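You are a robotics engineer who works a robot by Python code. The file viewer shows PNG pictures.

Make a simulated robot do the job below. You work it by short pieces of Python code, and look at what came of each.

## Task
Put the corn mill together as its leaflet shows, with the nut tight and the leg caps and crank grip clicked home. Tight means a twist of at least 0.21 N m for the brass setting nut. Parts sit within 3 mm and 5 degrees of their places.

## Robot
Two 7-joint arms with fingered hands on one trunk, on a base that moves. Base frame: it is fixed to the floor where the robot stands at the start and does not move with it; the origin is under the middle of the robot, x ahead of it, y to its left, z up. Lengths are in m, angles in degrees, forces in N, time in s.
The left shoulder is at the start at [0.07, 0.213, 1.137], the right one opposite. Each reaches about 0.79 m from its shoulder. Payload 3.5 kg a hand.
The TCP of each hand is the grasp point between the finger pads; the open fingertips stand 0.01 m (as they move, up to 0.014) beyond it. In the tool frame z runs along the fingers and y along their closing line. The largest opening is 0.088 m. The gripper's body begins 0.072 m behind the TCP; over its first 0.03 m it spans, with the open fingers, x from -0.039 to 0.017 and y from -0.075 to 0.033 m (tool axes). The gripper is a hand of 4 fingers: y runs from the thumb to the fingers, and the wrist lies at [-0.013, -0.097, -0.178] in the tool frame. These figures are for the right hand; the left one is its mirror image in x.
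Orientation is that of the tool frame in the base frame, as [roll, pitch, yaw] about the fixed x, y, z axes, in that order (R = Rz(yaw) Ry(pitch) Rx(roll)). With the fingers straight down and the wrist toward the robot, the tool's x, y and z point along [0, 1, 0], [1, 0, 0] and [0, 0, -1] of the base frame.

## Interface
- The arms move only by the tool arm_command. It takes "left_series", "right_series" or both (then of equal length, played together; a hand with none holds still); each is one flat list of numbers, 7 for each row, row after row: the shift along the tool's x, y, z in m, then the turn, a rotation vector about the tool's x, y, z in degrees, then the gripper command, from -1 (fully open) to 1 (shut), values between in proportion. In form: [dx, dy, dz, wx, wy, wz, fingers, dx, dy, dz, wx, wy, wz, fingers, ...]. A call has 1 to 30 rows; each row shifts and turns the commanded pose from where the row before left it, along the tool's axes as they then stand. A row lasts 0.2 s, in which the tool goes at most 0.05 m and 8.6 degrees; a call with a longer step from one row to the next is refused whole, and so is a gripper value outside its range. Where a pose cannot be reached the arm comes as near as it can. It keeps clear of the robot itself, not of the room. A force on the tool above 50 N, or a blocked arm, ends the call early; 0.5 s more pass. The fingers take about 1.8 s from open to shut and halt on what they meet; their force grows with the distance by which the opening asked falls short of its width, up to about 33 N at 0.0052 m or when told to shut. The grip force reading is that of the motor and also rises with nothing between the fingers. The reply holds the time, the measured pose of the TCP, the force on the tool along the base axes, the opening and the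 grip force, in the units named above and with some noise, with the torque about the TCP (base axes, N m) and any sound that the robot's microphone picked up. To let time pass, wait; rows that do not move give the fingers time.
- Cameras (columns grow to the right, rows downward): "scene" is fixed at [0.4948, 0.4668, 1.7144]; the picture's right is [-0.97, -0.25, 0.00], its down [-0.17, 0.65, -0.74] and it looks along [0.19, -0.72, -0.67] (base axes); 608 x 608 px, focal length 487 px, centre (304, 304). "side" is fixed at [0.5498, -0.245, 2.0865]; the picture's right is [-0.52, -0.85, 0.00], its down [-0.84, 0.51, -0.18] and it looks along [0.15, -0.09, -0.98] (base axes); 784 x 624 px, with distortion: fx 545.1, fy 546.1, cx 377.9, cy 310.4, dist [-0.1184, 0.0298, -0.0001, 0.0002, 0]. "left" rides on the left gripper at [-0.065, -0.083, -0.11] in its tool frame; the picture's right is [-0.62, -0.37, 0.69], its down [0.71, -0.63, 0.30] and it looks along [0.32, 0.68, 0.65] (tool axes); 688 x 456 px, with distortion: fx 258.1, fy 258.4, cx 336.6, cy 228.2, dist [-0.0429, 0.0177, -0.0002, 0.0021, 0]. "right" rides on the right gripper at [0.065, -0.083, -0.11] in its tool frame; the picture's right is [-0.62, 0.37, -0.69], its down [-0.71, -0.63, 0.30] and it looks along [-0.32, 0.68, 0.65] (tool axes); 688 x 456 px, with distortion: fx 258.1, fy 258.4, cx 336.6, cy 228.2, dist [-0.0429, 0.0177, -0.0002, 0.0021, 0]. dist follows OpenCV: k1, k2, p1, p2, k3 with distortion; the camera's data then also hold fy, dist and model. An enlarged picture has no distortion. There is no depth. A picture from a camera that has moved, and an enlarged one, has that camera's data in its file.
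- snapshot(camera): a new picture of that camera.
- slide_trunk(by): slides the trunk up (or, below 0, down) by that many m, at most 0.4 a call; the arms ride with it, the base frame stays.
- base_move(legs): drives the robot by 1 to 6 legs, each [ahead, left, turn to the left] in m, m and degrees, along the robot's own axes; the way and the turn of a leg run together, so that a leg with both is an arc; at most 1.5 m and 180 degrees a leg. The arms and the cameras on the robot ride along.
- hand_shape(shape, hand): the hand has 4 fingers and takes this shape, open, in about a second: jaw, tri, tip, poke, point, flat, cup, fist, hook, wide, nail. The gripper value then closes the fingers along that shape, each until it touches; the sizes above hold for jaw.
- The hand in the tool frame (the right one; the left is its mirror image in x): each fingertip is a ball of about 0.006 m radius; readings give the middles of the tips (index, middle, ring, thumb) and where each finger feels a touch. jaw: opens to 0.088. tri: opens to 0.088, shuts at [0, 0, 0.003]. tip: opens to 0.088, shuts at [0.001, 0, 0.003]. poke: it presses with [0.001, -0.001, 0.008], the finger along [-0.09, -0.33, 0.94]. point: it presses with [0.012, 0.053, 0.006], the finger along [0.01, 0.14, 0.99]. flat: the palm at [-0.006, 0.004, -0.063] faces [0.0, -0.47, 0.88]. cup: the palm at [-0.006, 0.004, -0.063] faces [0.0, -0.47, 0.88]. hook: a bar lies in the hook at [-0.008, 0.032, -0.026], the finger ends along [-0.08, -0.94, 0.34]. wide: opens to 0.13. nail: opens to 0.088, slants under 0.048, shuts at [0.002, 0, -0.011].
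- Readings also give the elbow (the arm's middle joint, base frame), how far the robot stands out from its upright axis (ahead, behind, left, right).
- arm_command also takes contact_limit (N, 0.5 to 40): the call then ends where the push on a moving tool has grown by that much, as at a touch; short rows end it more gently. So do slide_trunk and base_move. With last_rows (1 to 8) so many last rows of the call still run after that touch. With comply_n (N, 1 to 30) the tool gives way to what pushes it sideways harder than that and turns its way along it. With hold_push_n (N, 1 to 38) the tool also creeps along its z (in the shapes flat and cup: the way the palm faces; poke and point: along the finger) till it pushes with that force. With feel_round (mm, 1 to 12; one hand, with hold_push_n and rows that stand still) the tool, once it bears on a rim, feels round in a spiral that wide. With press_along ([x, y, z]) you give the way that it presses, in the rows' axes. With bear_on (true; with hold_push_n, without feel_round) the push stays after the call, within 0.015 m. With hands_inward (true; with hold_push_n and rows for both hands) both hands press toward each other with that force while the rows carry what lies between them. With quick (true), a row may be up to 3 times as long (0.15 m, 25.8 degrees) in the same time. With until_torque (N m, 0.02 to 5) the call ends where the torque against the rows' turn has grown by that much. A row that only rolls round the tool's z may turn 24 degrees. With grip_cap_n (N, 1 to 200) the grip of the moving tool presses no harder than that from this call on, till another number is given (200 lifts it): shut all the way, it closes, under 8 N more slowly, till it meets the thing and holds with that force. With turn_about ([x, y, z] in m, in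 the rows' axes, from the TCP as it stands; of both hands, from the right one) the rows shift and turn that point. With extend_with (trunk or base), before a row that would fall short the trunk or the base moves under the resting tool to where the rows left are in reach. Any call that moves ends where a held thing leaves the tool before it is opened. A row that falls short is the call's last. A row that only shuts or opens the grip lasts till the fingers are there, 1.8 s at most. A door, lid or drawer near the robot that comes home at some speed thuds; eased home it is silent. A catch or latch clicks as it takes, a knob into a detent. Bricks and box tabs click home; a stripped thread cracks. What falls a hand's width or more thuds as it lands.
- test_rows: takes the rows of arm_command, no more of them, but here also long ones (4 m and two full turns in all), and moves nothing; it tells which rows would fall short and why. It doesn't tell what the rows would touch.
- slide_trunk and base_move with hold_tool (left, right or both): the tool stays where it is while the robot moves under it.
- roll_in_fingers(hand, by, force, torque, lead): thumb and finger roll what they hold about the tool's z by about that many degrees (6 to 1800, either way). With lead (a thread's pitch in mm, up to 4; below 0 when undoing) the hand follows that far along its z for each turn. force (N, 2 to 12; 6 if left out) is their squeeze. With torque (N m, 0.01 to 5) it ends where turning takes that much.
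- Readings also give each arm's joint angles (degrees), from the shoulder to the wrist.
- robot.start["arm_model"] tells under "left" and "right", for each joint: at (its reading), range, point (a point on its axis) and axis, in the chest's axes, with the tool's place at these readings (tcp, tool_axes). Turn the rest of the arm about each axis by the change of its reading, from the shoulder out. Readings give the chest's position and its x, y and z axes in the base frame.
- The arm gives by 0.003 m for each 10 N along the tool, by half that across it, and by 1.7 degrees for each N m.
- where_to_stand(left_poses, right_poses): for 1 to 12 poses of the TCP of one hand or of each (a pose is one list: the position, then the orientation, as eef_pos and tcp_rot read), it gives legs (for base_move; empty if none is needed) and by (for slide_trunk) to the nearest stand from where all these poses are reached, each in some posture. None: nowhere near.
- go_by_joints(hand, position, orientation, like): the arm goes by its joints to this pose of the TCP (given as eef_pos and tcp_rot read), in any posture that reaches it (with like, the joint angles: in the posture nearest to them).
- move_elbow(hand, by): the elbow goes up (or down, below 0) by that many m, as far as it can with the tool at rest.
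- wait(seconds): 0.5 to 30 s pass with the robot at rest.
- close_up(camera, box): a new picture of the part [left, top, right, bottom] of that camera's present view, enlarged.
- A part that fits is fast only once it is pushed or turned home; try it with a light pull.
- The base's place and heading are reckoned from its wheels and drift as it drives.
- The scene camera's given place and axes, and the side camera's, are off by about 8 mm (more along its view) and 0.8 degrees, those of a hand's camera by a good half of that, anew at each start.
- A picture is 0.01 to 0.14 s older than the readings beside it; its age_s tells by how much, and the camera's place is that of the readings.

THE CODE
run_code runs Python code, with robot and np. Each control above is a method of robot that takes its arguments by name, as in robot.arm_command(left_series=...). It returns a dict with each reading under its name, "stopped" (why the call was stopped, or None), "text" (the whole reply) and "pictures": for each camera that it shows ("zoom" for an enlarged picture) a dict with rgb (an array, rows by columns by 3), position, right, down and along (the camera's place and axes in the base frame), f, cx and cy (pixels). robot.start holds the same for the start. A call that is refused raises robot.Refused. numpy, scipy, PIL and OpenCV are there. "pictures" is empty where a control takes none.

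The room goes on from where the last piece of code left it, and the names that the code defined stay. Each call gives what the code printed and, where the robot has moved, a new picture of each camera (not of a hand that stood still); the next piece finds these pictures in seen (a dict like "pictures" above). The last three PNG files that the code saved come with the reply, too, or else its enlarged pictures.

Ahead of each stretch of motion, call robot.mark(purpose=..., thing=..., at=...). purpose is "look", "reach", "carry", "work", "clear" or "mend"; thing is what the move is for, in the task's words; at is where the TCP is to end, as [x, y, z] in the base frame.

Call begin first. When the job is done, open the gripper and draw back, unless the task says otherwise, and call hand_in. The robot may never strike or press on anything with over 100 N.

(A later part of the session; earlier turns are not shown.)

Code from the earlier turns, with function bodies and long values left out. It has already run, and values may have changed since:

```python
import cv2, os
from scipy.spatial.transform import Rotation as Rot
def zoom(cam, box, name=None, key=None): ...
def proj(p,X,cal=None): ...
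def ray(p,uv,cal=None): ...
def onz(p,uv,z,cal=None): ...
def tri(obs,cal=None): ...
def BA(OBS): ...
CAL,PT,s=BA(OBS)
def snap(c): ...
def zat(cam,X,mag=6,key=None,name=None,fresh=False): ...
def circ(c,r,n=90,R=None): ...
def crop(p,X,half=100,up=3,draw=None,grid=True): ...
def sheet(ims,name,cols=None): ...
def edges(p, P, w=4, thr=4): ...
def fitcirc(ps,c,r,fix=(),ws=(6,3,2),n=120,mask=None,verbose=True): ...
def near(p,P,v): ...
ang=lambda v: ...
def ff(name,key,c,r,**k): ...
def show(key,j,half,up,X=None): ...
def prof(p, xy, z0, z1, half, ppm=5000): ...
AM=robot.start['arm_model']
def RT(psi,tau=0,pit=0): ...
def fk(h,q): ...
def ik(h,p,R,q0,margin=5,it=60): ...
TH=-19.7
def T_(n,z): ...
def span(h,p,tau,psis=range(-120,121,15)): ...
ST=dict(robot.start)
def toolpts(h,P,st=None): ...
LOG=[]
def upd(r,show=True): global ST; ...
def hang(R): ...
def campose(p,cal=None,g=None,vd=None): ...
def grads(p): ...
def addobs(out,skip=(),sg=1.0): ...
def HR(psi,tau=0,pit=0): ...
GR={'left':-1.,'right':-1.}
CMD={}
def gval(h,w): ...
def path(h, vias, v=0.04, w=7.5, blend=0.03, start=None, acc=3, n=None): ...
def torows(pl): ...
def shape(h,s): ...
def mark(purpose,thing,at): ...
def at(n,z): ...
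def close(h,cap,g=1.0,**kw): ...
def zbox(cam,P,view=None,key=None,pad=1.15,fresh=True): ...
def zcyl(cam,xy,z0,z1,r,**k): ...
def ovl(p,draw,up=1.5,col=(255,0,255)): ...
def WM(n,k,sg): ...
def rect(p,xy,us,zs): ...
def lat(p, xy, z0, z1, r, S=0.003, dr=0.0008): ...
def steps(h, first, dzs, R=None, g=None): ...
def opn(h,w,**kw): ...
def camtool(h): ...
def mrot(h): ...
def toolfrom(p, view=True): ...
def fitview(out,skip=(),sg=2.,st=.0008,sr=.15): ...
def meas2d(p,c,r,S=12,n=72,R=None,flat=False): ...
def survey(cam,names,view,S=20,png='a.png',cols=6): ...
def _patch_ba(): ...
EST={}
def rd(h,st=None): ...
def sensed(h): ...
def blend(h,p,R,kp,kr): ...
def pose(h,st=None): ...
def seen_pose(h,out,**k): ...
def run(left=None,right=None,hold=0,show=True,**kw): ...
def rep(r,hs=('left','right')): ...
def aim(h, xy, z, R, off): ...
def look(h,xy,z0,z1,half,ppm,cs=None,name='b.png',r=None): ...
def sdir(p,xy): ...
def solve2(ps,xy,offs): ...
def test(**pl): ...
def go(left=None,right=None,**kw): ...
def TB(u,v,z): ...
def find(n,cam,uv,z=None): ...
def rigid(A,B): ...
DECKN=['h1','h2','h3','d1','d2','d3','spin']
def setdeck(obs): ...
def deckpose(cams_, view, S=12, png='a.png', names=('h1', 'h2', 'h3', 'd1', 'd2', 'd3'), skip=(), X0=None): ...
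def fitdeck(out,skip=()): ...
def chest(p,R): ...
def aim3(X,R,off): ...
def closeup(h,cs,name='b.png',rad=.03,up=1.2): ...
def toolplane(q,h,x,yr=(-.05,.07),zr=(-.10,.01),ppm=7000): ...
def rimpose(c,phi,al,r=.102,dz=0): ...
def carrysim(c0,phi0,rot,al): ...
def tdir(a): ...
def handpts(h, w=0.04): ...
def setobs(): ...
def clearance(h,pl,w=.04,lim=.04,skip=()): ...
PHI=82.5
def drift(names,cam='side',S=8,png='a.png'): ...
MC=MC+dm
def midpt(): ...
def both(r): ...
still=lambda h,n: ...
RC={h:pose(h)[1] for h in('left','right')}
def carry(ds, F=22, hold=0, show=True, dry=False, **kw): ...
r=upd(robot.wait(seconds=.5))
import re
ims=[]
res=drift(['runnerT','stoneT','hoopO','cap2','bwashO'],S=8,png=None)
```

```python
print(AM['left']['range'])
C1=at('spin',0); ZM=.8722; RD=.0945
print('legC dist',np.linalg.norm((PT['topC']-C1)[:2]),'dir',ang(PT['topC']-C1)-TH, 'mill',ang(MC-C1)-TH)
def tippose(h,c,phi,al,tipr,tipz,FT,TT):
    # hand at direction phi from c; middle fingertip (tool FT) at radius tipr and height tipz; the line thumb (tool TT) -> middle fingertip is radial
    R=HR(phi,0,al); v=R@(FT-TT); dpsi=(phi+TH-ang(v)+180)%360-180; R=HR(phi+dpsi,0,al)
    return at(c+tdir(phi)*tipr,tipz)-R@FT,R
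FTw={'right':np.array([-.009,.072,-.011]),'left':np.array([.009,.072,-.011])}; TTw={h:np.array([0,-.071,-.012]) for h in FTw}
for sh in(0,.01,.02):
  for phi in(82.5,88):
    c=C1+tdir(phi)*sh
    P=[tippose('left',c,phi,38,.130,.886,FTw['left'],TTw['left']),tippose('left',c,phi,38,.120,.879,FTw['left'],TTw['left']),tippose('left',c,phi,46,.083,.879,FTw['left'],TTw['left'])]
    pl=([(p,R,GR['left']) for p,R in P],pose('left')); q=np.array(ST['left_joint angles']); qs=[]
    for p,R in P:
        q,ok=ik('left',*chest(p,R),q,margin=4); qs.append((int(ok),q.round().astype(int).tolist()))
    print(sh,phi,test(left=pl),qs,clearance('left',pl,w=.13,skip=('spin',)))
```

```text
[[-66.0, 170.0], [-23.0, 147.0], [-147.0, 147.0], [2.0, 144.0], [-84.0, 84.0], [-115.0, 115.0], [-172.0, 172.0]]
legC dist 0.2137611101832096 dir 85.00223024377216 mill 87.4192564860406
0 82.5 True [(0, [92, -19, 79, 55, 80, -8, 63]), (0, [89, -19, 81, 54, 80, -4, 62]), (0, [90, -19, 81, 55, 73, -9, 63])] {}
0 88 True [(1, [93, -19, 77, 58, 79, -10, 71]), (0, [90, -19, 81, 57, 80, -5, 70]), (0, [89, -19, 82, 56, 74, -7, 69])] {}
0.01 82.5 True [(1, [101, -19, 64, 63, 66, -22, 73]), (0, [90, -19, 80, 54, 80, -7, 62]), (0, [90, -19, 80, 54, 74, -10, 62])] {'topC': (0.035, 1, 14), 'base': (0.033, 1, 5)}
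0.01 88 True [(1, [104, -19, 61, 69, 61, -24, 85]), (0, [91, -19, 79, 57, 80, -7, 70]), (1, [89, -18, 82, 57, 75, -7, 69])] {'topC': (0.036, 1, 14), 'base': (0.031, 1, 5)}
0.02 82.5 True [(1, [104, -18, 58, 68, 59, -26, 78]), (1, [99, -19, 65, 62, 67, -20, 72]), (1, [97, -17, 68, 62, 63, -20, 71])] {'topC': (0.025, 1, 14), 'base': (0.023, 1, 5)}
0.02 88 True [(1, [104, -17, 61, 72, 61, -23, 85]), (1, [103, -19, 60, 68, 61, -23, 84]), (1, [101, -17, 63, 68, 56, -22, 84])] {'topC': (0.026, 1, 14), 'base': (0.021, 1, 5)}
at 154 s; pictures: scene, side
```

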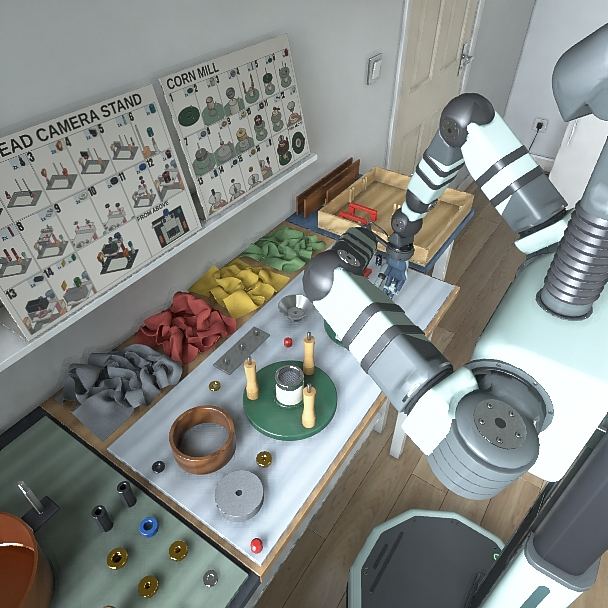

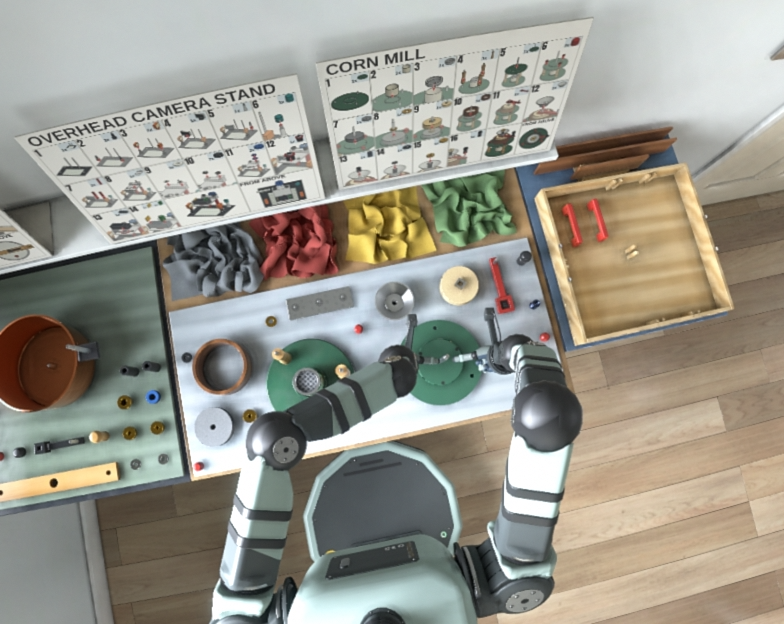

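```python
PHI=88; d=tdir(PHI); C2=C1+d*.015
print(carrysim(C2,PHI,39,45))
T7=np.array([0,.041,.003])
RR=HR(PHI-180,0,45); pR=at(C1-d*.109,.879)-RR@T7
pL,RL=tippose('left',C2,PHI,38,.132,.886,FTw['left'],TTw['left'])
EST['left']=(rd('left')[0],RC['left']); EST['right']=(rd('right')[0],RC['right'])
plR=path('right',[(pR+[0,0,.015],RR),(pR+[0,0,.001],RR)],v=.012,blend=.005,acc=2); plL=path('left',[(pL,RL)],v=.012,acc=2,n=len(plR[0]))
mark('mend','deck (get the fingers under its rim)',pL)
r=go(left=plL,right=plR,hold=1)
shape('left','wide')
p,R=pose('left'); ft=np.array(ST['left_fingertips']); RELD=lambda X,c:Rot.from_euler('z',-(PHI+TH),degrees=True).apply(X-at(c,0))
print(RELD(p+ft@R.T,C2))
p,R=pose('right'); ft=np.array(ST['right_fingertips']); print(RELD(p+ft@R.T,C1))
```

```text
[([1, 1, 1, 1, 1, 1], [104, -9, 56, 83, 47, -17, 94], [124, 43, 62, 133, 64, -11, 125]), ([1, 1, 1, 1, 1, 1], [126, 13, -18, 107, -16, -19, 75], [131, -16, 8, 81, -18, -50, 84])]
t 155.6 stopped: None {"left joints allow a turn about the tool's z of": [210.0, -140.0], "right joints allow a turn about the tool's z of": [190.0, -150.0]}
  left [ 0.6032 -0.3472  0.9217] psi,tau,pit [83.6  0.  38.1] F [0.5, -0.1, -0.1] T [-0.01, 0.03, 0.02] w 0.0692 gf 0.0 q [104, -17, 62, 72, 61, -23, 86]
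  right [ 0.5381 -0.4974  0.9101] psi,tau,pit [-91.9    0.14  45.6 ] F [-0.5, -0.4, 0.2] T [-0.02, -0.02, 0.0] w 0.0691 gf 0.2 q [127, 12, -22, 108, -20, -21, 75]
   sensed-cmd mm [-0.9 -0.8 -0.8] deg [-0.17  0.03  0.2 ] est [ 0.6042 -0.3461  0.9214]
   sensed-cmd mm [-1.   0.4 -1.5] deg [ 0.56 -0.29 -0.02] est [ 0.5396 -0.4977  0.9107]
left wide 0.1284 [[-0.0055, 0.07, -0.0127], [0.0089, 0.0687, -0.0092], [0.0228, 0.0634, -0.0085], [0.0008, -0.0697, -0.011]] None
[[ 0.13   -0.0142  0.8883]
 [ 0.1279  0.0004  0.8863]
 [ 0.1245  0.0146  0.889 ]
 [ 0.0198  0.0009  0.973 ]]
[[-0.1077 -0.0066  0.878 ]
 [-0.1087  0.0069  0.8797]
 [-0.1105  0.0207  0.9473]
 [-0.0515  0.0005  0.9397]]
at 157 s; pictures: scene, right, left, side
```

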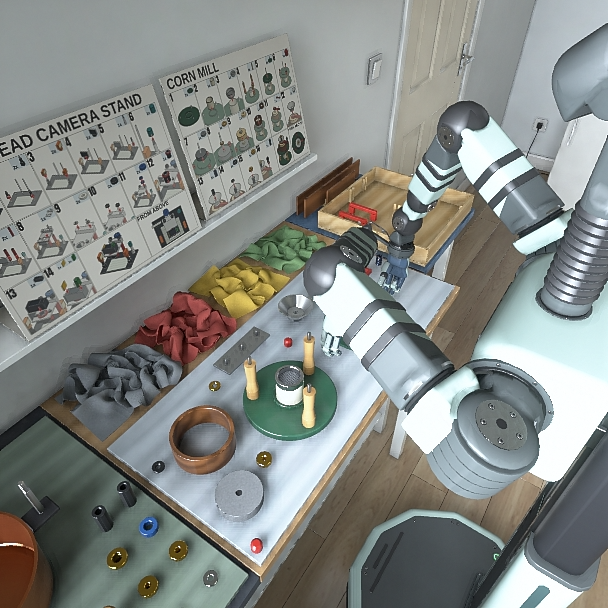

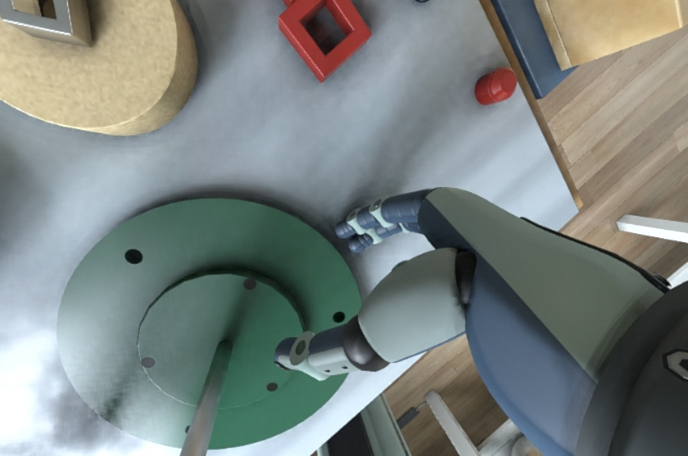

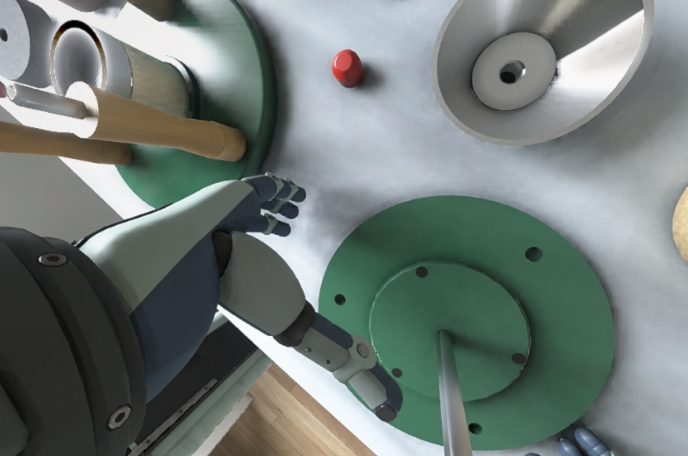

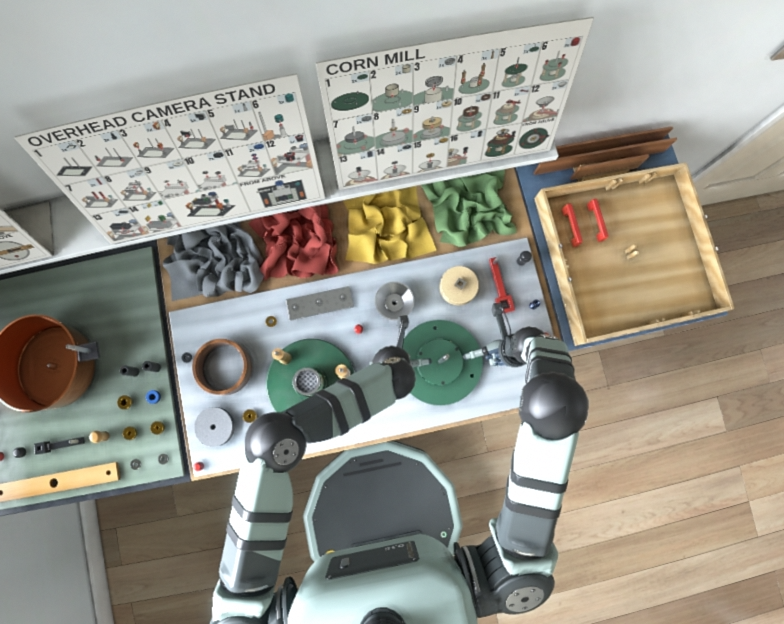

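```python
FTw['left']=np.array([.009,.069,-.0092]); TTw['left']=np.array([.0005,-.070,-.011])
pL,RL=tippose('left',C2,PHI,36,.129,.8805,FTw['left'],TTw['left'])
p,R=pose('right'); pR=p+d*.0245+[0,0,-.0003]
plR=path('right',[(pR,RR)],v=.005,acc=2); plL=path('left',[(pL,RL)],n=len(plR[0]))
r=go(left=plL,right=plR,hold=1); both(r)
for n in DECKN: PT[n]=PT[n]+d*.015
res=drift(['h1','h2','d1','d3'],S=16,png='c.png'); setdeck(res); C2=at('spin',0)
oL=survey('left',['h1','h2','h3','d1','d2'],'l_rim3',S=22,png='b.png'); seen_pose('left',oL)
for h in('left','right'):
    p,R=pose(h); ft=np.array(ST[h+'_fingertips']); print(RELD(p+ft@R.T,C2))
p,R=pose('left'); th=p+R@TTw['left']
ps=[zbox(c,np.vstack([circ(th+[0,0,.02],.025,8),circ(th-[0,0,.02],.025,8)])) for c in('left','right','side')]; sheet([q['rgb'] for q in ps],'a.png',2)
```

```text
t 158.4 stopped: None {'right_touch': [[0.007, 0.0377, 0.0071], [-0.0061, 0.0395, 0.0086], None, None], "left joints allow a turn about the tool's z of": [210.0, -10.0], "right joints allow a turn about the tool's z of": [180.0, -170.0]}
  left [ 0.6049 -0.3482  0.9125] psi,tau,pit [83.77  0.12 36.2 ] F [-0.8, 0.5, -0.2] T [0.03, 0.01, 0.0] w 0.1294 gf 0.2 q [104, -19, 60, 69, 62, -24, 85]
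  right [ 0.5475 -0.4774  0.9101] psi,tau,pit [-91.9   0.   44.8] F [-1.1, -3.8, -0.3] T [-0.11, 0.06, -0.01] w 0.07 gf 0.0 q [128, 9, -19, 110, -18, -19, 78]
   sensed-cmd mm [ 0.6 -1.6 -0.5] deg [-0.07  0.18  0.04] est [ 0.6048 -0.3472  0.9135]
   sensed-cmd mm [-1.1 -1.9  0.2] deg [-0.15  0.12  0.12] est [ 0.5483 -0.4756  0.9104]
left [0.6049, -0.3482, 0.9125] F [-0.8, 0.5, -0.2] tips [[-0.0055, 0.07, -0.0127], [0.0089, 0.0708, -0.011]] touch None
right [0.5475, -0.4774, 0.9101] F [-1.1, -3.8, -0.3] tips [[0.0085, 0.0403, 0.003], [-0.0065, 0.0419, 0.0042]] touch [[0.007, 0.0377, 0.0071], [-0.0061, 0.0395, 0.0086], None, None]
gap 0.1414
h1 [-0.3 -2.3]; h2 [-0.2 -3.6]; d1 [-0.2 -3. ]; d3 [-0.7 -3.5]; 
deck [ 0.5752 -0.4106  1.0175] h1 at -24.29 [[-0.0, -0.0], [-0.0, -0.1], [0.1, 0.0], [-0.0, 0.1]]
l_rim3 [0.3 1.2 0. ] [-0.03  0.04  0.03] res [ 0.   0.  -0.2 -0.3  0.2  0.   0.2  0.2 -0.1  0.2]
  tool seen [ 0.6044 -0.3491  0.9138] cam [ 0.6055 -0.3484  0.9137] read [ 0.6048 -0.3472  0.9135]
[[ 0.1318 -0.0147  0.8828]
 [ 0.1325 -0.0003  0.881 ]
 [ 0.1352  0.0137  0.8832]
 [ 0.0189 -0.0013  0.9658]]
[[-0.0967 -0.0076  0.8798]
 [-0.097   0.0074  0.8778]
 [-0.0985  0.0213  0.9471]
 [-0.0396  0.0007  0.9381]]
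at 159 s; pictures: scene, right, left, side, c.png, b.png, a.png
```

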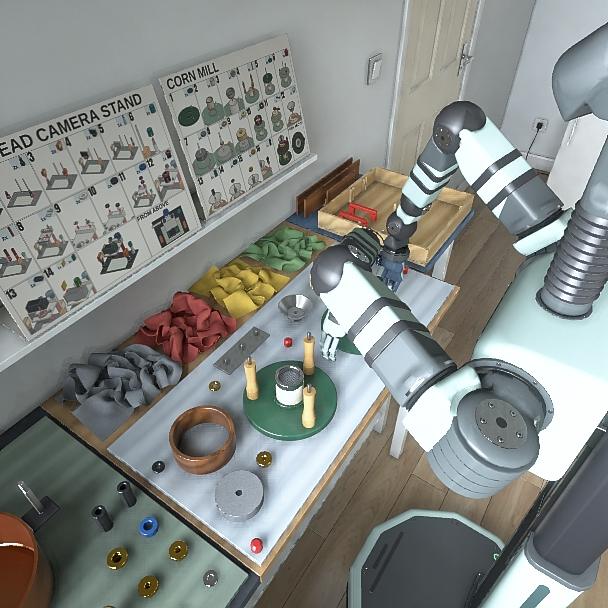

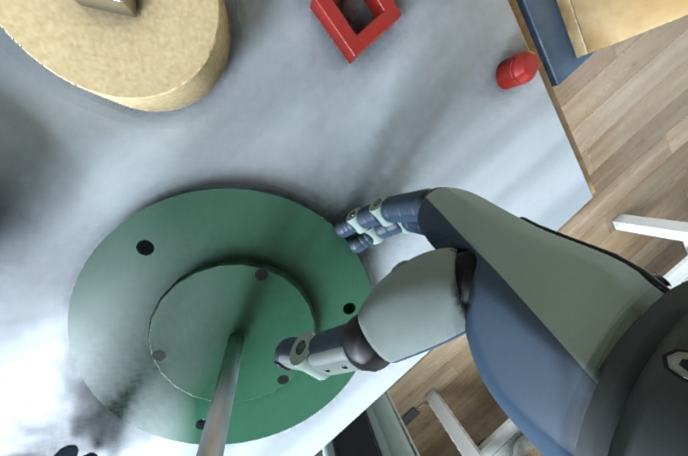

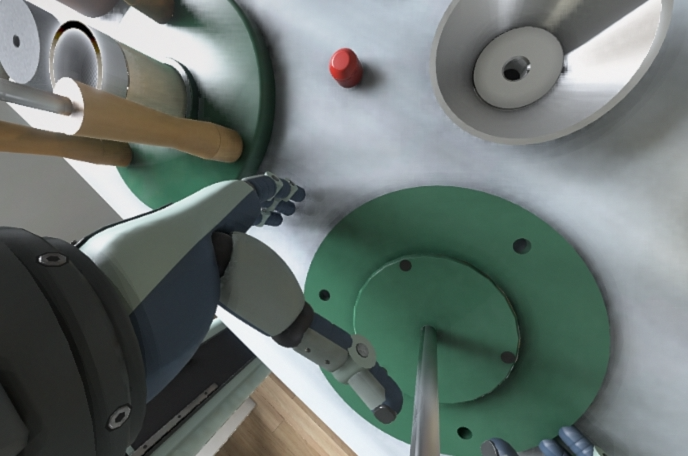

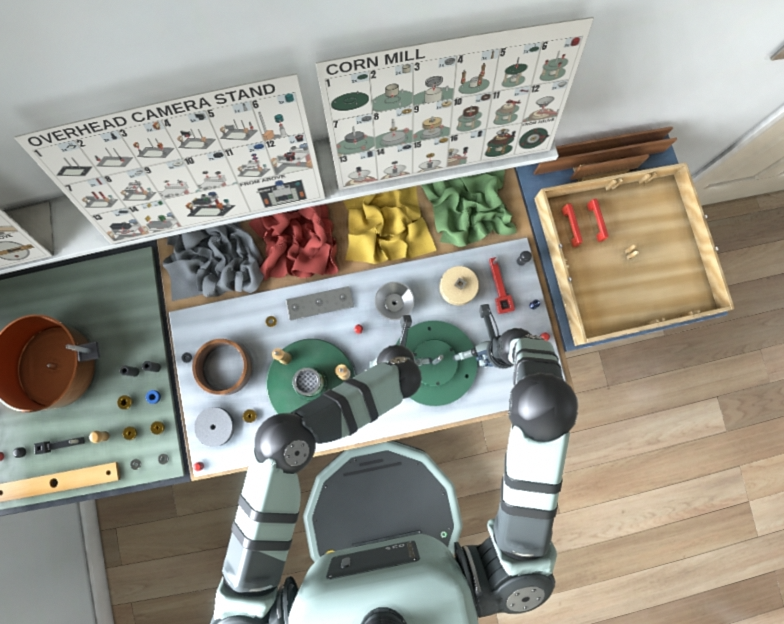

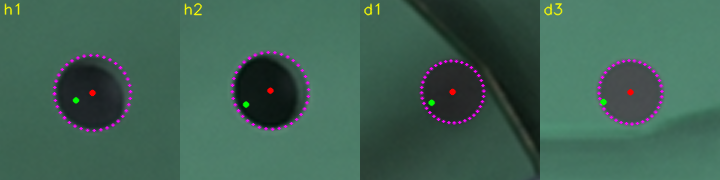

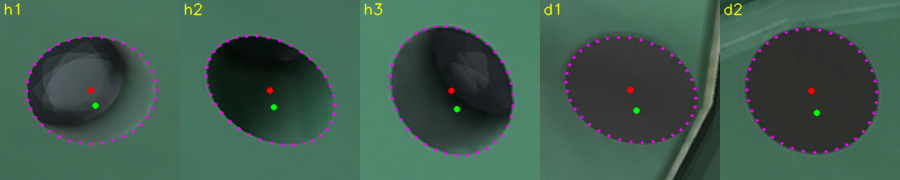

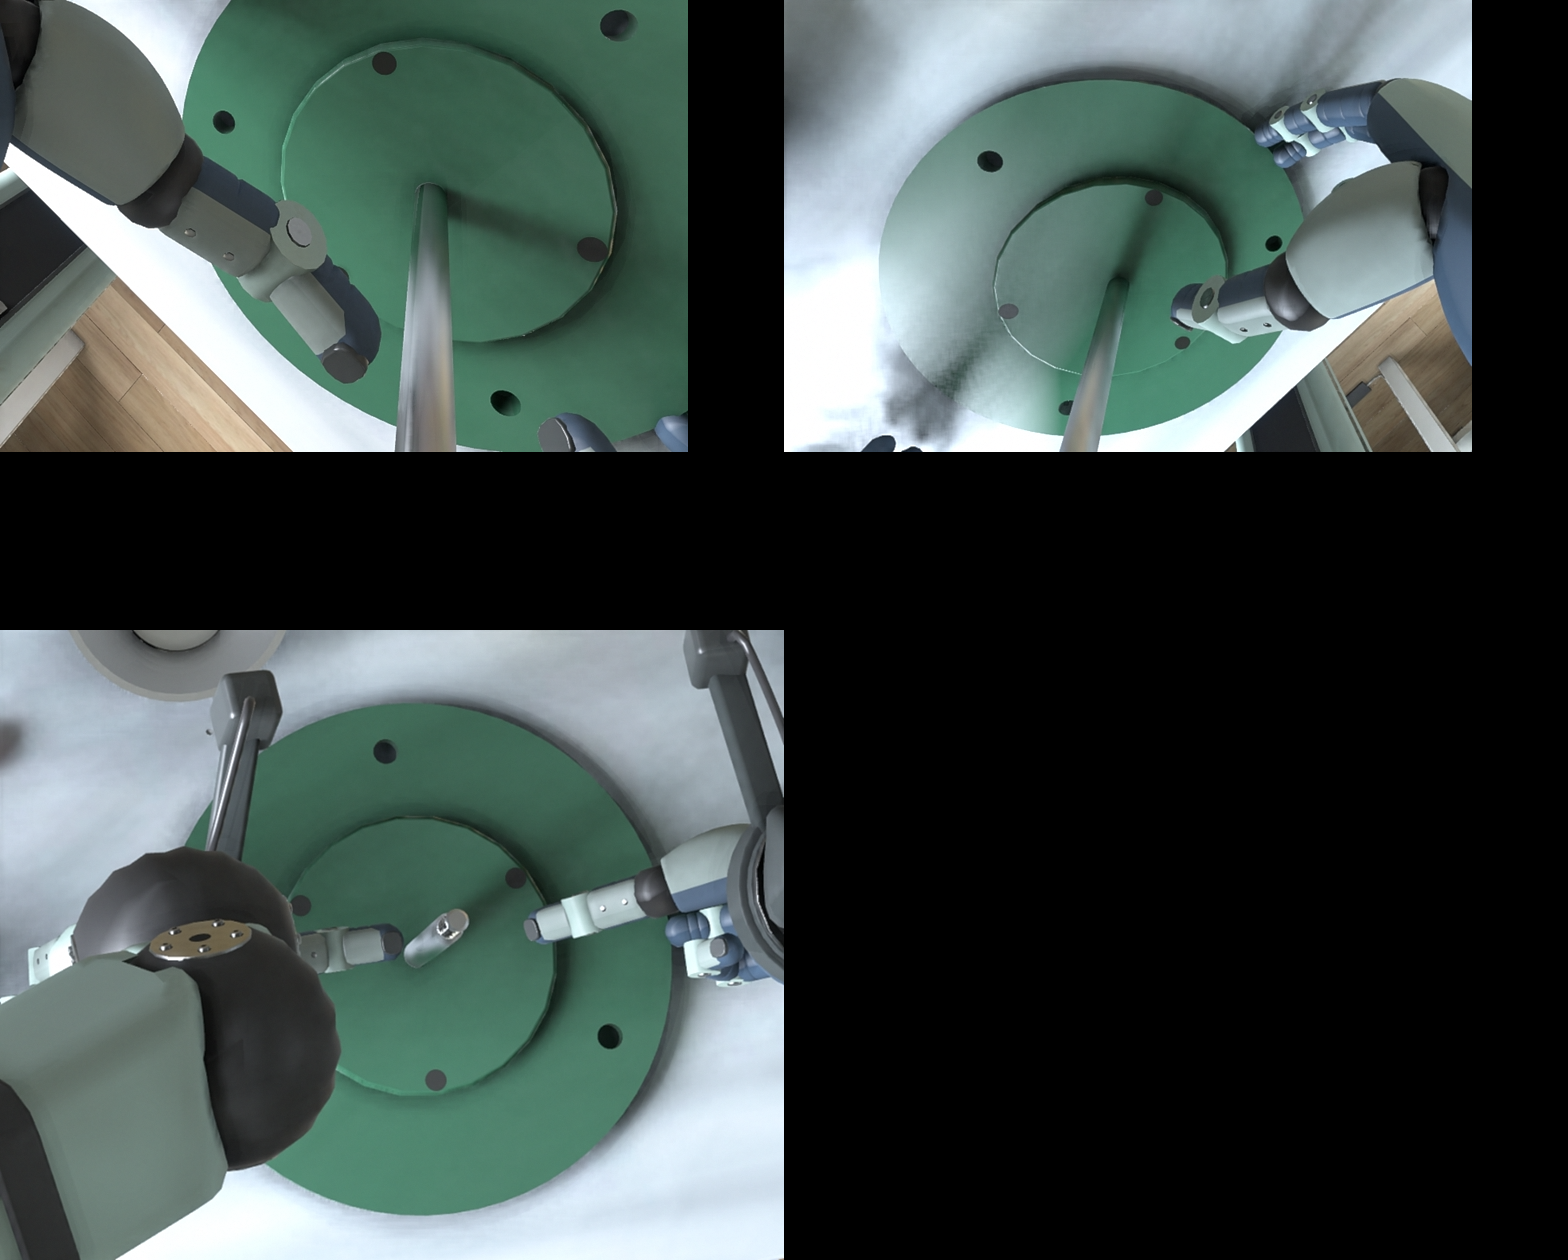

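```python
def plan(q,c,z,half=.03,ppm=12000,a=0):
    # view of the level plane at height z round c, x along table direction a
    n=int(2*half*ppm); g=(np.arange(n)-n/2)/ppm; ex,ey=tdir(a),tdir(a+90)
    X=at(c,z)+g[None,:,None]*ex-g[:,None,None]*ey; uv=proj(q,X.reshape(-1,3)).reshape(n,n,2).astype(np.float32)
    im=cv2.remap(q['rgb'],uv[...,0],uv[...,1],cv2.INTER_CUBIC)
    for k in range(-int(half*1000),int(half*1000)+1):
        t=int(n/2+k*ppm/1000); L=14 if k%10==0 else 9 if k%5==0 else 4
        cv2.line(im,(t,n//2-L),(t,n//2+L),(255,255,0),1); cv2.line(im,(n//2-L,t),(n//2+L,t),(255,255,0),1)
    return im
q=zat('side',at(C2,.966),6,fresh=True)
sheet([plan(q,C2,.9658,a=PHI),plan(q,C2,1.0175,a=PHI)],'a.png')
```

```text
at 159 s; pictures: a.png
```

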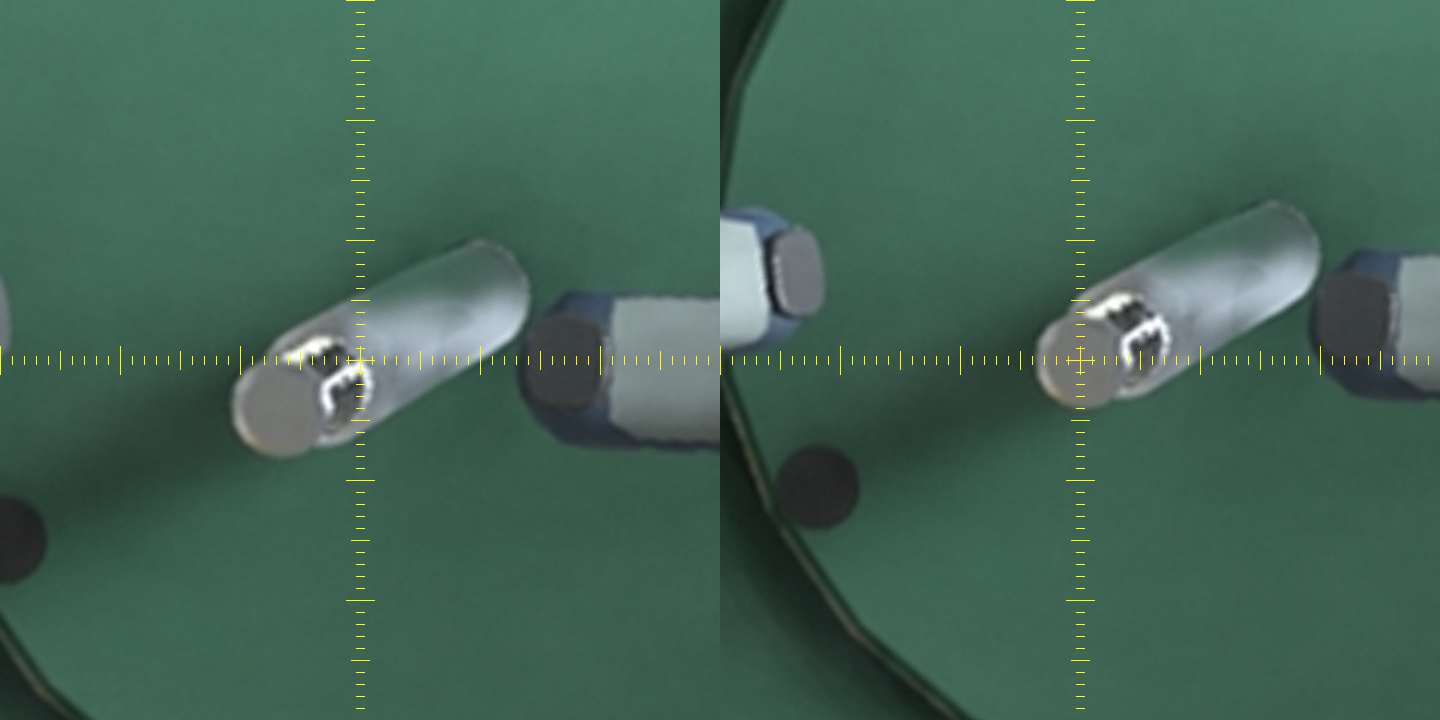

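```python
FTw['left']=np.array([.009,.0705,-.0108])
def thumbpose(h,c,phi,rth,zth,ztip,lat_=0):
    FT,TT=FTw[h],TTw[h]; v=FT-TT
    al=np.degrees(np.arcsin((zth-ztip)/np.hypot(v[1],v[2]))-np.arctan2(v[2],v[1]))
    R=HR(phi,0,al); dpsi=(phi+TH-ang(R@v)+180)%360-180; R=HR(phi+dpsi,0,al)
    return at(c+tdir(phi)*rth+tdir(phi+90)*lat_,zth)-R@TT,R
def arc(th,r0,z0,piv,dl):
    t=np.radians(th); a,b=r0-piv[0],z0-piv[1]
    return piv[0]+a*np.cos(t)-b*np.sin(t)-dl, piv[1]+a*np.sin(t)+b*np.cos(t)-.0002*th
p,R=pose('left'); th0=RELD(p+R@TTw['left'],C2); print(th0,RELD(p+R@FTw['left'],C2)); LATL=th0[1]+.0008
rows=[thumbpose('left',C2,PHI,r_,th0[2],.8808,LATL) for r_ in(.016,.013,.0105,.008,.0056)]
rows+=[thumbpose('left',C2,PHI,*arc(t,.0106,th0[2],(-RD,ZM),.005),.8808,LATL) for t in np.arange(1,11.6,1.05)]
for p_,R_ in rows[4::2]: print(hang(R_),RELD(p_+R_@FTw['left'],C2))
full=([(p_,R_,-1.) for p_,R_ in rows],pose('left')); print(test(left=full))
mark('work','deck (tip it by the spindle, fingers under the rim)',rows[-1][0])
r=go(left=(full[0][:10],full[1])); both(r); print(r['left_fingertips'])
Fl=np.array(r['left_wrist_force'])@d; print('push',Fl)
if r.get('left_touch') and r['left_touch'][3] is not None and 6<Fl<14 and abs(r['left_fingertips'][3][0])<.003:
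    r=run(left=(full[0][10:],full[0][9][:2])); both(r); print(r['left_fingertips'])
```

```text
[ 0.0184 -0.0001  0.9638] [ 0.1322 -0.0002  0.881 ]
[83.71  0.   36.15] [0.1192 0.0007 0.8808]
[83.61  0.   37.83] [0.1134 0.0007 0.8808]
[83.51  0.   39.53] [0.1073 0.0007 0.8808]
[83.4  0.  41.2] [0.1009 0.0007 0.8808]
[83.28  0.   42.83] [0.0944 0.0007 0.8808]
[83.15  0.   44.43] [0.0878 0.0007 0.8808]
True
t 161.0 stopped: None {'left_touch': [None, None, None, [-0.0017, -0.074, -0.0101]], "left joints allow a turn about the tool's z of": [200.0, -10.0]}
  left [ 0.5973 -0.368   0.9201] psi,tau,pit [83.51 -0.13 40.6 ] F [3.4, 8.3, -0.2] T [-0.43, 0.2, -0.02] w 0.1298 gf 0.1 q [103, -19, 61, 68, 59, -23, 85]
   sensed-cmd mm [3.2 3.8 1.1] deg [-0.32  0.05  0.11] est [ 0.5975 -0.3682  0.9193]
left [0.5973, -0.368, 0.9201] F [3.4, 8.3, -0.2] tips [[-0.0055, 0.07, -0.0127], [0.0089, 0.0708, -0.011]] touch [None, None, None, [-0.0017, -0.074, -0.0101]]
right [0.5474, -0.4769, 0.9103] F [-1.7, -4.5, -0.4] tips [[0.0066, 0.041, 0.0035], [-0.0071, 0.0412, 0.0032]] touch [[0.0068, 0.038, 0.0064], [-0.0058, 0.038, 0.0058], None, None]
gap 0.1202
[[-0.0055, 0.07, -0.0127], [0.0089, 0.0708, -0.011], [0.023, 0.0708, -0.0138], [-0.001, -0.0707, -0.013]]
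push 8.968939318463686
t 162.7 stopped: None {'left_touch': [[-0.0063, 0.0542, -0.0317], None, None, [-0.0024, -0.0746, -0.0101]], "left joints allow a turn about the tool's z of": [190.0, -20.0]}
  left [ 0.5916 -0.3833  0.9228] psi,tau,pit [82.8  -0.14 45.6 ] F [2.7, 8.3, 1.4] T [-0.47, 0.15, -0.04] w 0.13 gf 0.0 q [102, -18, 63, 68, 56, -22, 85]
   sensed-cmd mm [ 3.1  4.1 -0.4] deg [-0.49  0.08 -0.22] est [ 0.5912 -0.3832  0.9228]
left [0.5916, -0.3833, 0.9228] F [2.7, 8.3, 1.4] tips [[-0.0047, 0.0703, -0.013], [0.0089, 0.0708, -0.011]] touch [[-0.0063, 0.0542, -0.0317], None, None, [-0.0024, -0.0746, -0.0101]]
right [0.5475, -0.4773, 0.9102] F [-2.8, -5.5, -1.6] tips [[0.0066, 0.041, 0.0035], [-0.0077, 0.0409, 0.003]] touch [[0.0066, 0.0381, 0.006], [-0.0073, 0.0375, 0.0058], None, None]
gap 0.1046
[[-0.0047, 0.0703, -0.013], [0.0089, 0.0708, -0.011], [0.023, 0.0708, -0.0138], [-0.0024, -0.072, -0.0137]]
at 163 s; pictures: scene, left, side
```

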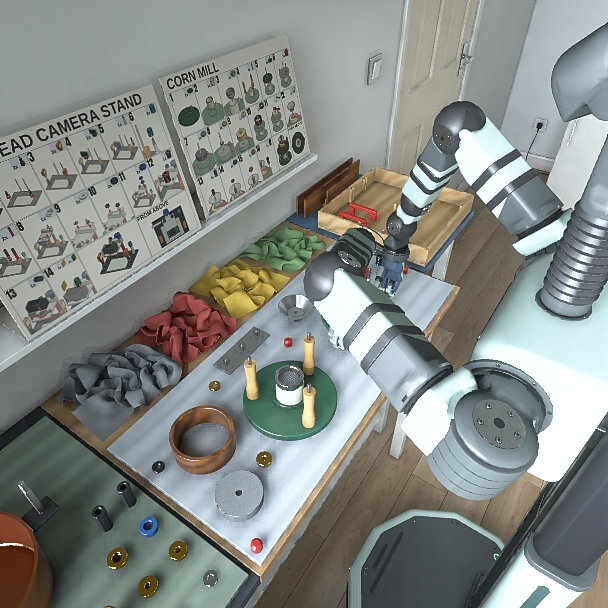

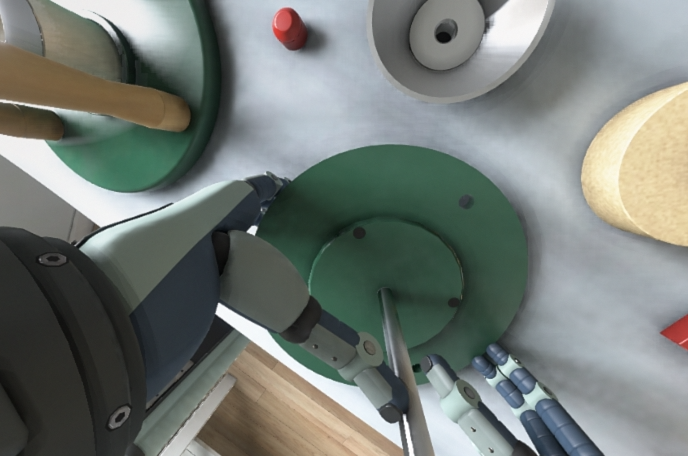

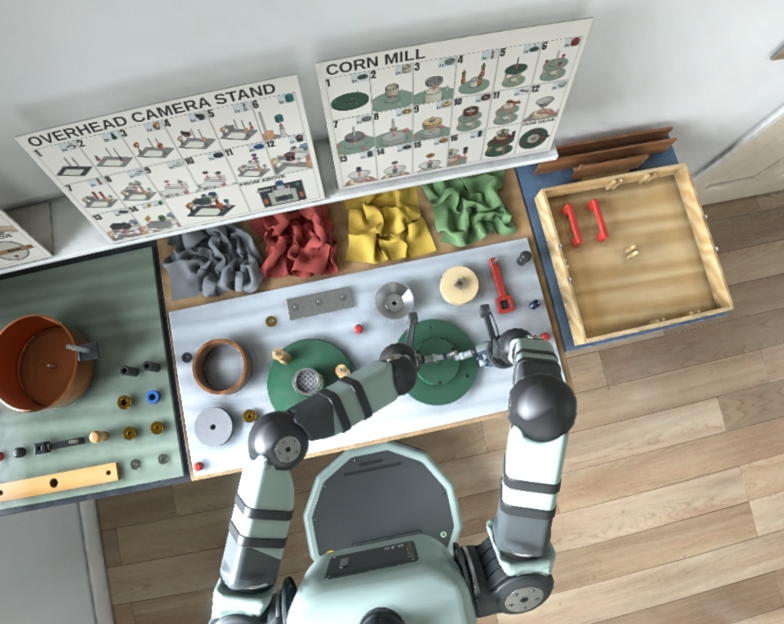

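```python
ims=[]
for h,x in(('left',-.0125),('right',.0135)):
    p,R=rd(h); q=zbox(h,[p+R@np.array([x,y,z]) for y in(.02,.08) for z in(-.07,.0)],pad=1.0); ims.append(toolplane(q,h,x,yr=(0,.09),zr=(-.09,.015),ppm=8000))
sheet(ims,'a.png',2)
ims=[]
p,R=rd('left')
for c in('scene','right','side'):
    q=zbox(c,[p+R@np.array([0,y,z]) for y in(.03,.09) for z in(-.06,.01)]); ims.append(q['rgb'])
sheet(ims,'b.png',2)
```

```text
at 163 s; pictures: a.png, b.png
```

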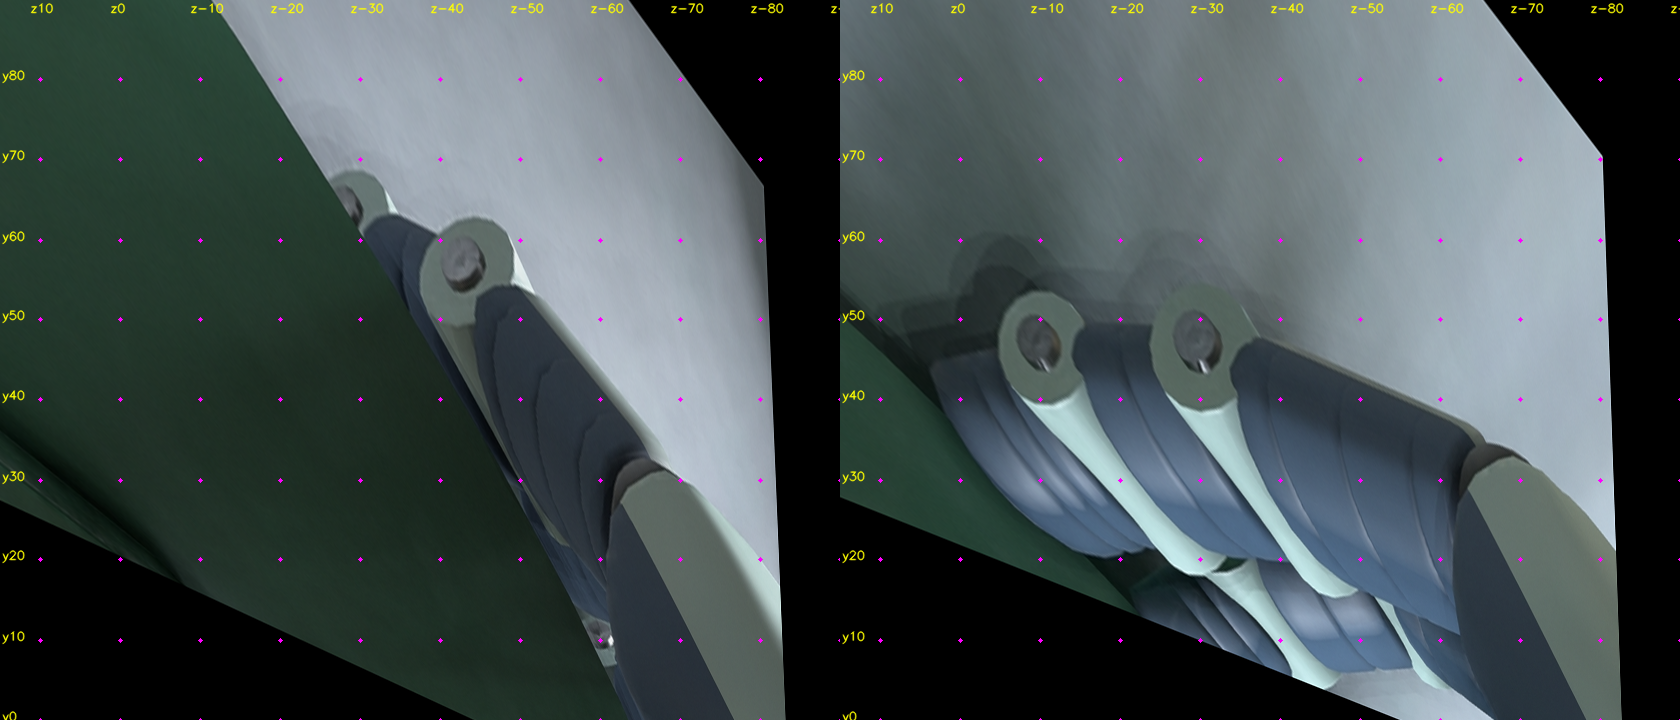

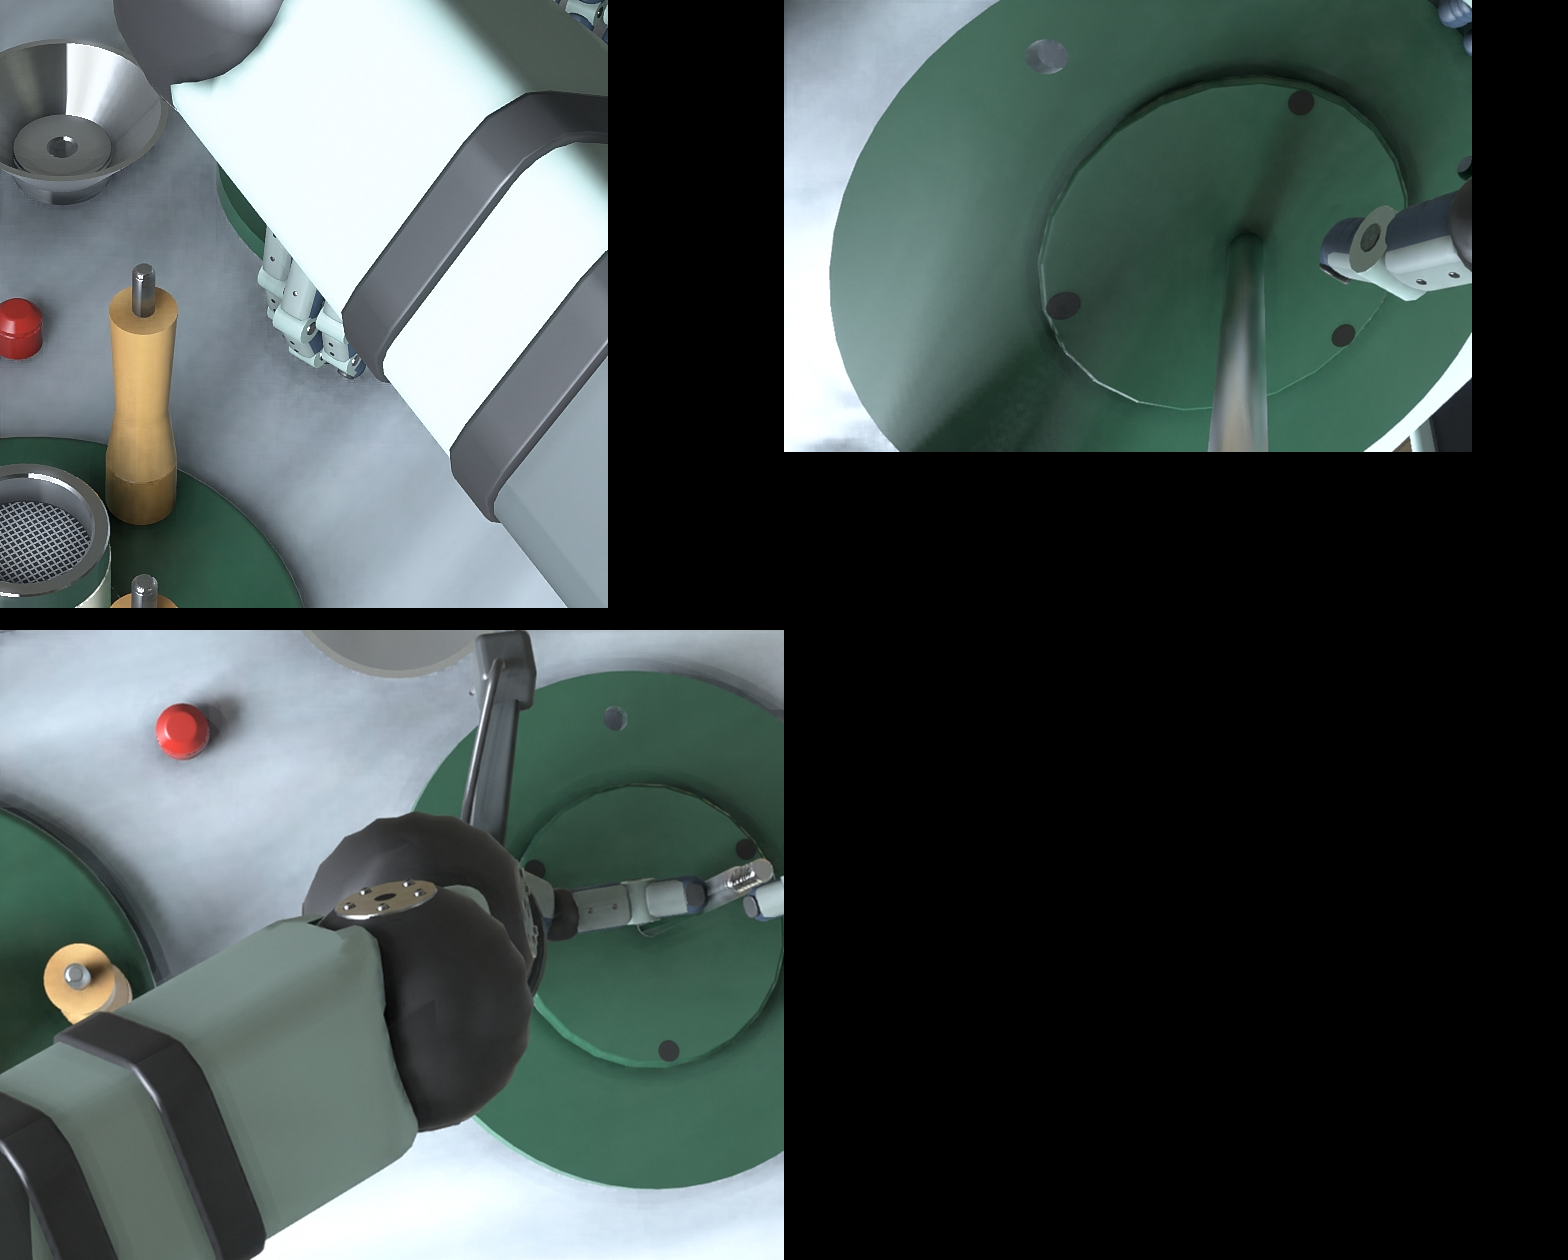

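```python
def curl(h,phi,ws,F0=7.,first=0.):
    dd=tdir(phi); out=first
    for w in ws:
        p,R=pose(h); g0,g1=GR[h],gval(h,w)
        rows=[(p+dd*out*a,R,g0+(g1-g0)*a) for a in(.5,1,1)]
        r=run(**{h:(rows,(p,R))},show=False); EST[h]=CMD[h]
        F=np.array(r[h+'_wrist_force']); ft=np.array(r[h+'_fingertips'])
        print(w,'F out %.1f up %.1f'%(F@dd,F[2]),'tips y',ft[:,1].round(4),'z',ft[:,2].round(4),'touch',r.get(h+'_touch'),r['stopped'])
        if r['stopped'] or F[2]>-1.0 or ft[:3,1].mean()>w/2+.006+.008: print('check'); return False
        out=float(np.clip(.0044+(F@dd-F0)/2500,.001,.008))
    return True
ok=curl('left',PHI,[.115,.10,.085,.07]); both(ST)
```

```text
0.115 F out 9.4 up 1.4 tips y [ 0.0685  0.0694  0.066  -0.0691] z [-0.0118 -0.0098 -0.0091 -0.0113] touch [[-0.0061, 0.0557, -0.0297], None, [0.0234, 0.055, -0.0292], [-0.0007, -0.0713, -0.0082]] None
check
left [0.5921, -0.3824, 0.9233] F [3.52, 7.41, 1.15] tips [[-0.0048, 0.0685, -0.0118], [0.0088, 0.0694, -0.0098]] touch [[-0.0061, 0.0557, -0.0297], None, [0.0234, 0.055, -0.0292], [-0.0007, -0.0713, -0.0082]]
right [0.5471, -0.4773, 0.9103] F [-2.45, -5.3, -0.88] tips [[0.0066, 0.041, 0.0035], [-0.0069, 0.0413, 0.0033]] touch [[0.0074, 0.0379, 0.0063], [-0.0055, 0.038, 0.0066], None, None]
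gap 0.1058
at 164 s; pictures: scene, side
```

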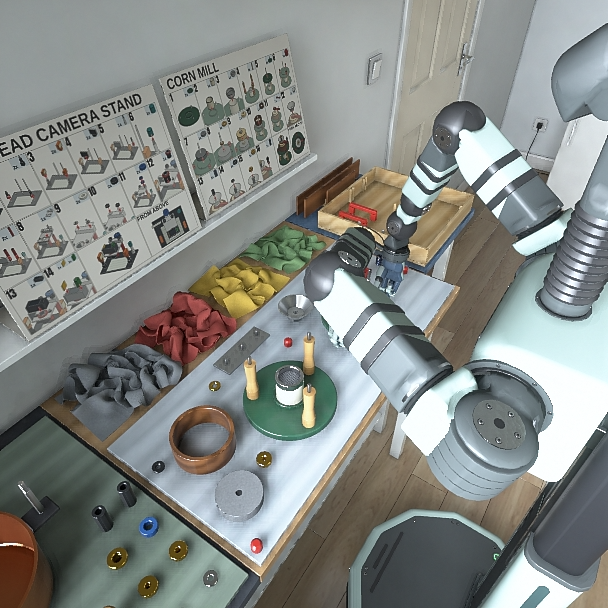

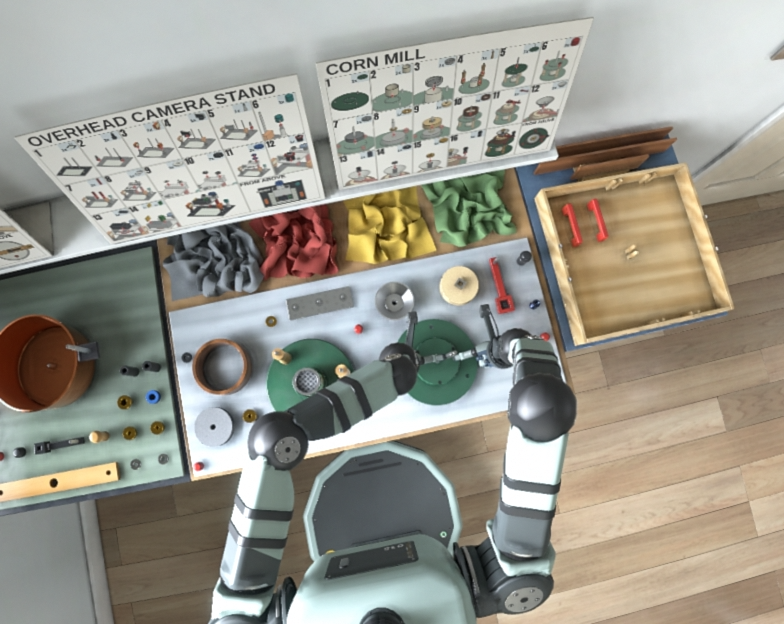

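```python
print(ST['left_width'],ST['left_finger_force'])
CT={'left':np.array([.009,.0555,-.030]),'right':np.array([-.009,.0555,-.030])}
def cpose(h,c,phi,al,z,r=RD,dpsi=0):
    R=HR(phi+dpsi,0,al); return at(c+tdir(phi)*r,z)-R@CT[h],R
for al in(55,62,70,76):
    for h,off in(('left',0),('right',-180)):
        q=np.array(ST[h+'_joint angles']); out=[]
        for c,ph,z in[(C2,0,.905),(C2,0,1.02),(C2*.5+MC*.5,19,1.02),(MC,38.5,1.02),(MC,38.5,.985)]:
            q,ok=ik(h,*chest(*cpose(h,c,PHI+off+ph,al,z)),q,margin=5); out.append(int(ok))
        print(al,h,out,q.round().astype(int))
```

```text
0.1287 5.2
55 left [1, 1, 1, 1, 1] [110  46  76 128  66  -2 120]
55 right [1, 1, 1, 1, 1] [127 -14  12  79 -25 -50  91]
62 left [1, 1, 1, 1, 1] [109  53  76 133  61   2 117]
62 right [1, 1, 1, 1, 1] [123  -9  13  75 -29 -54  91]
70 left [1, 1, 1, 1, 1] [106  61  76 137  54   7 111]
70 right [1, 1, 1, 1, 1] [118  -3  17  71 -33 -58  92]
76 left [1, 1, 1, 0, 1] [ 82  67 102 139  58  10 105]
76 right [1, 1, 1, 1, 1] [114   1  20  67 -35 -62  93]
at 164 s; pictures: none, as the robot has not moved
```

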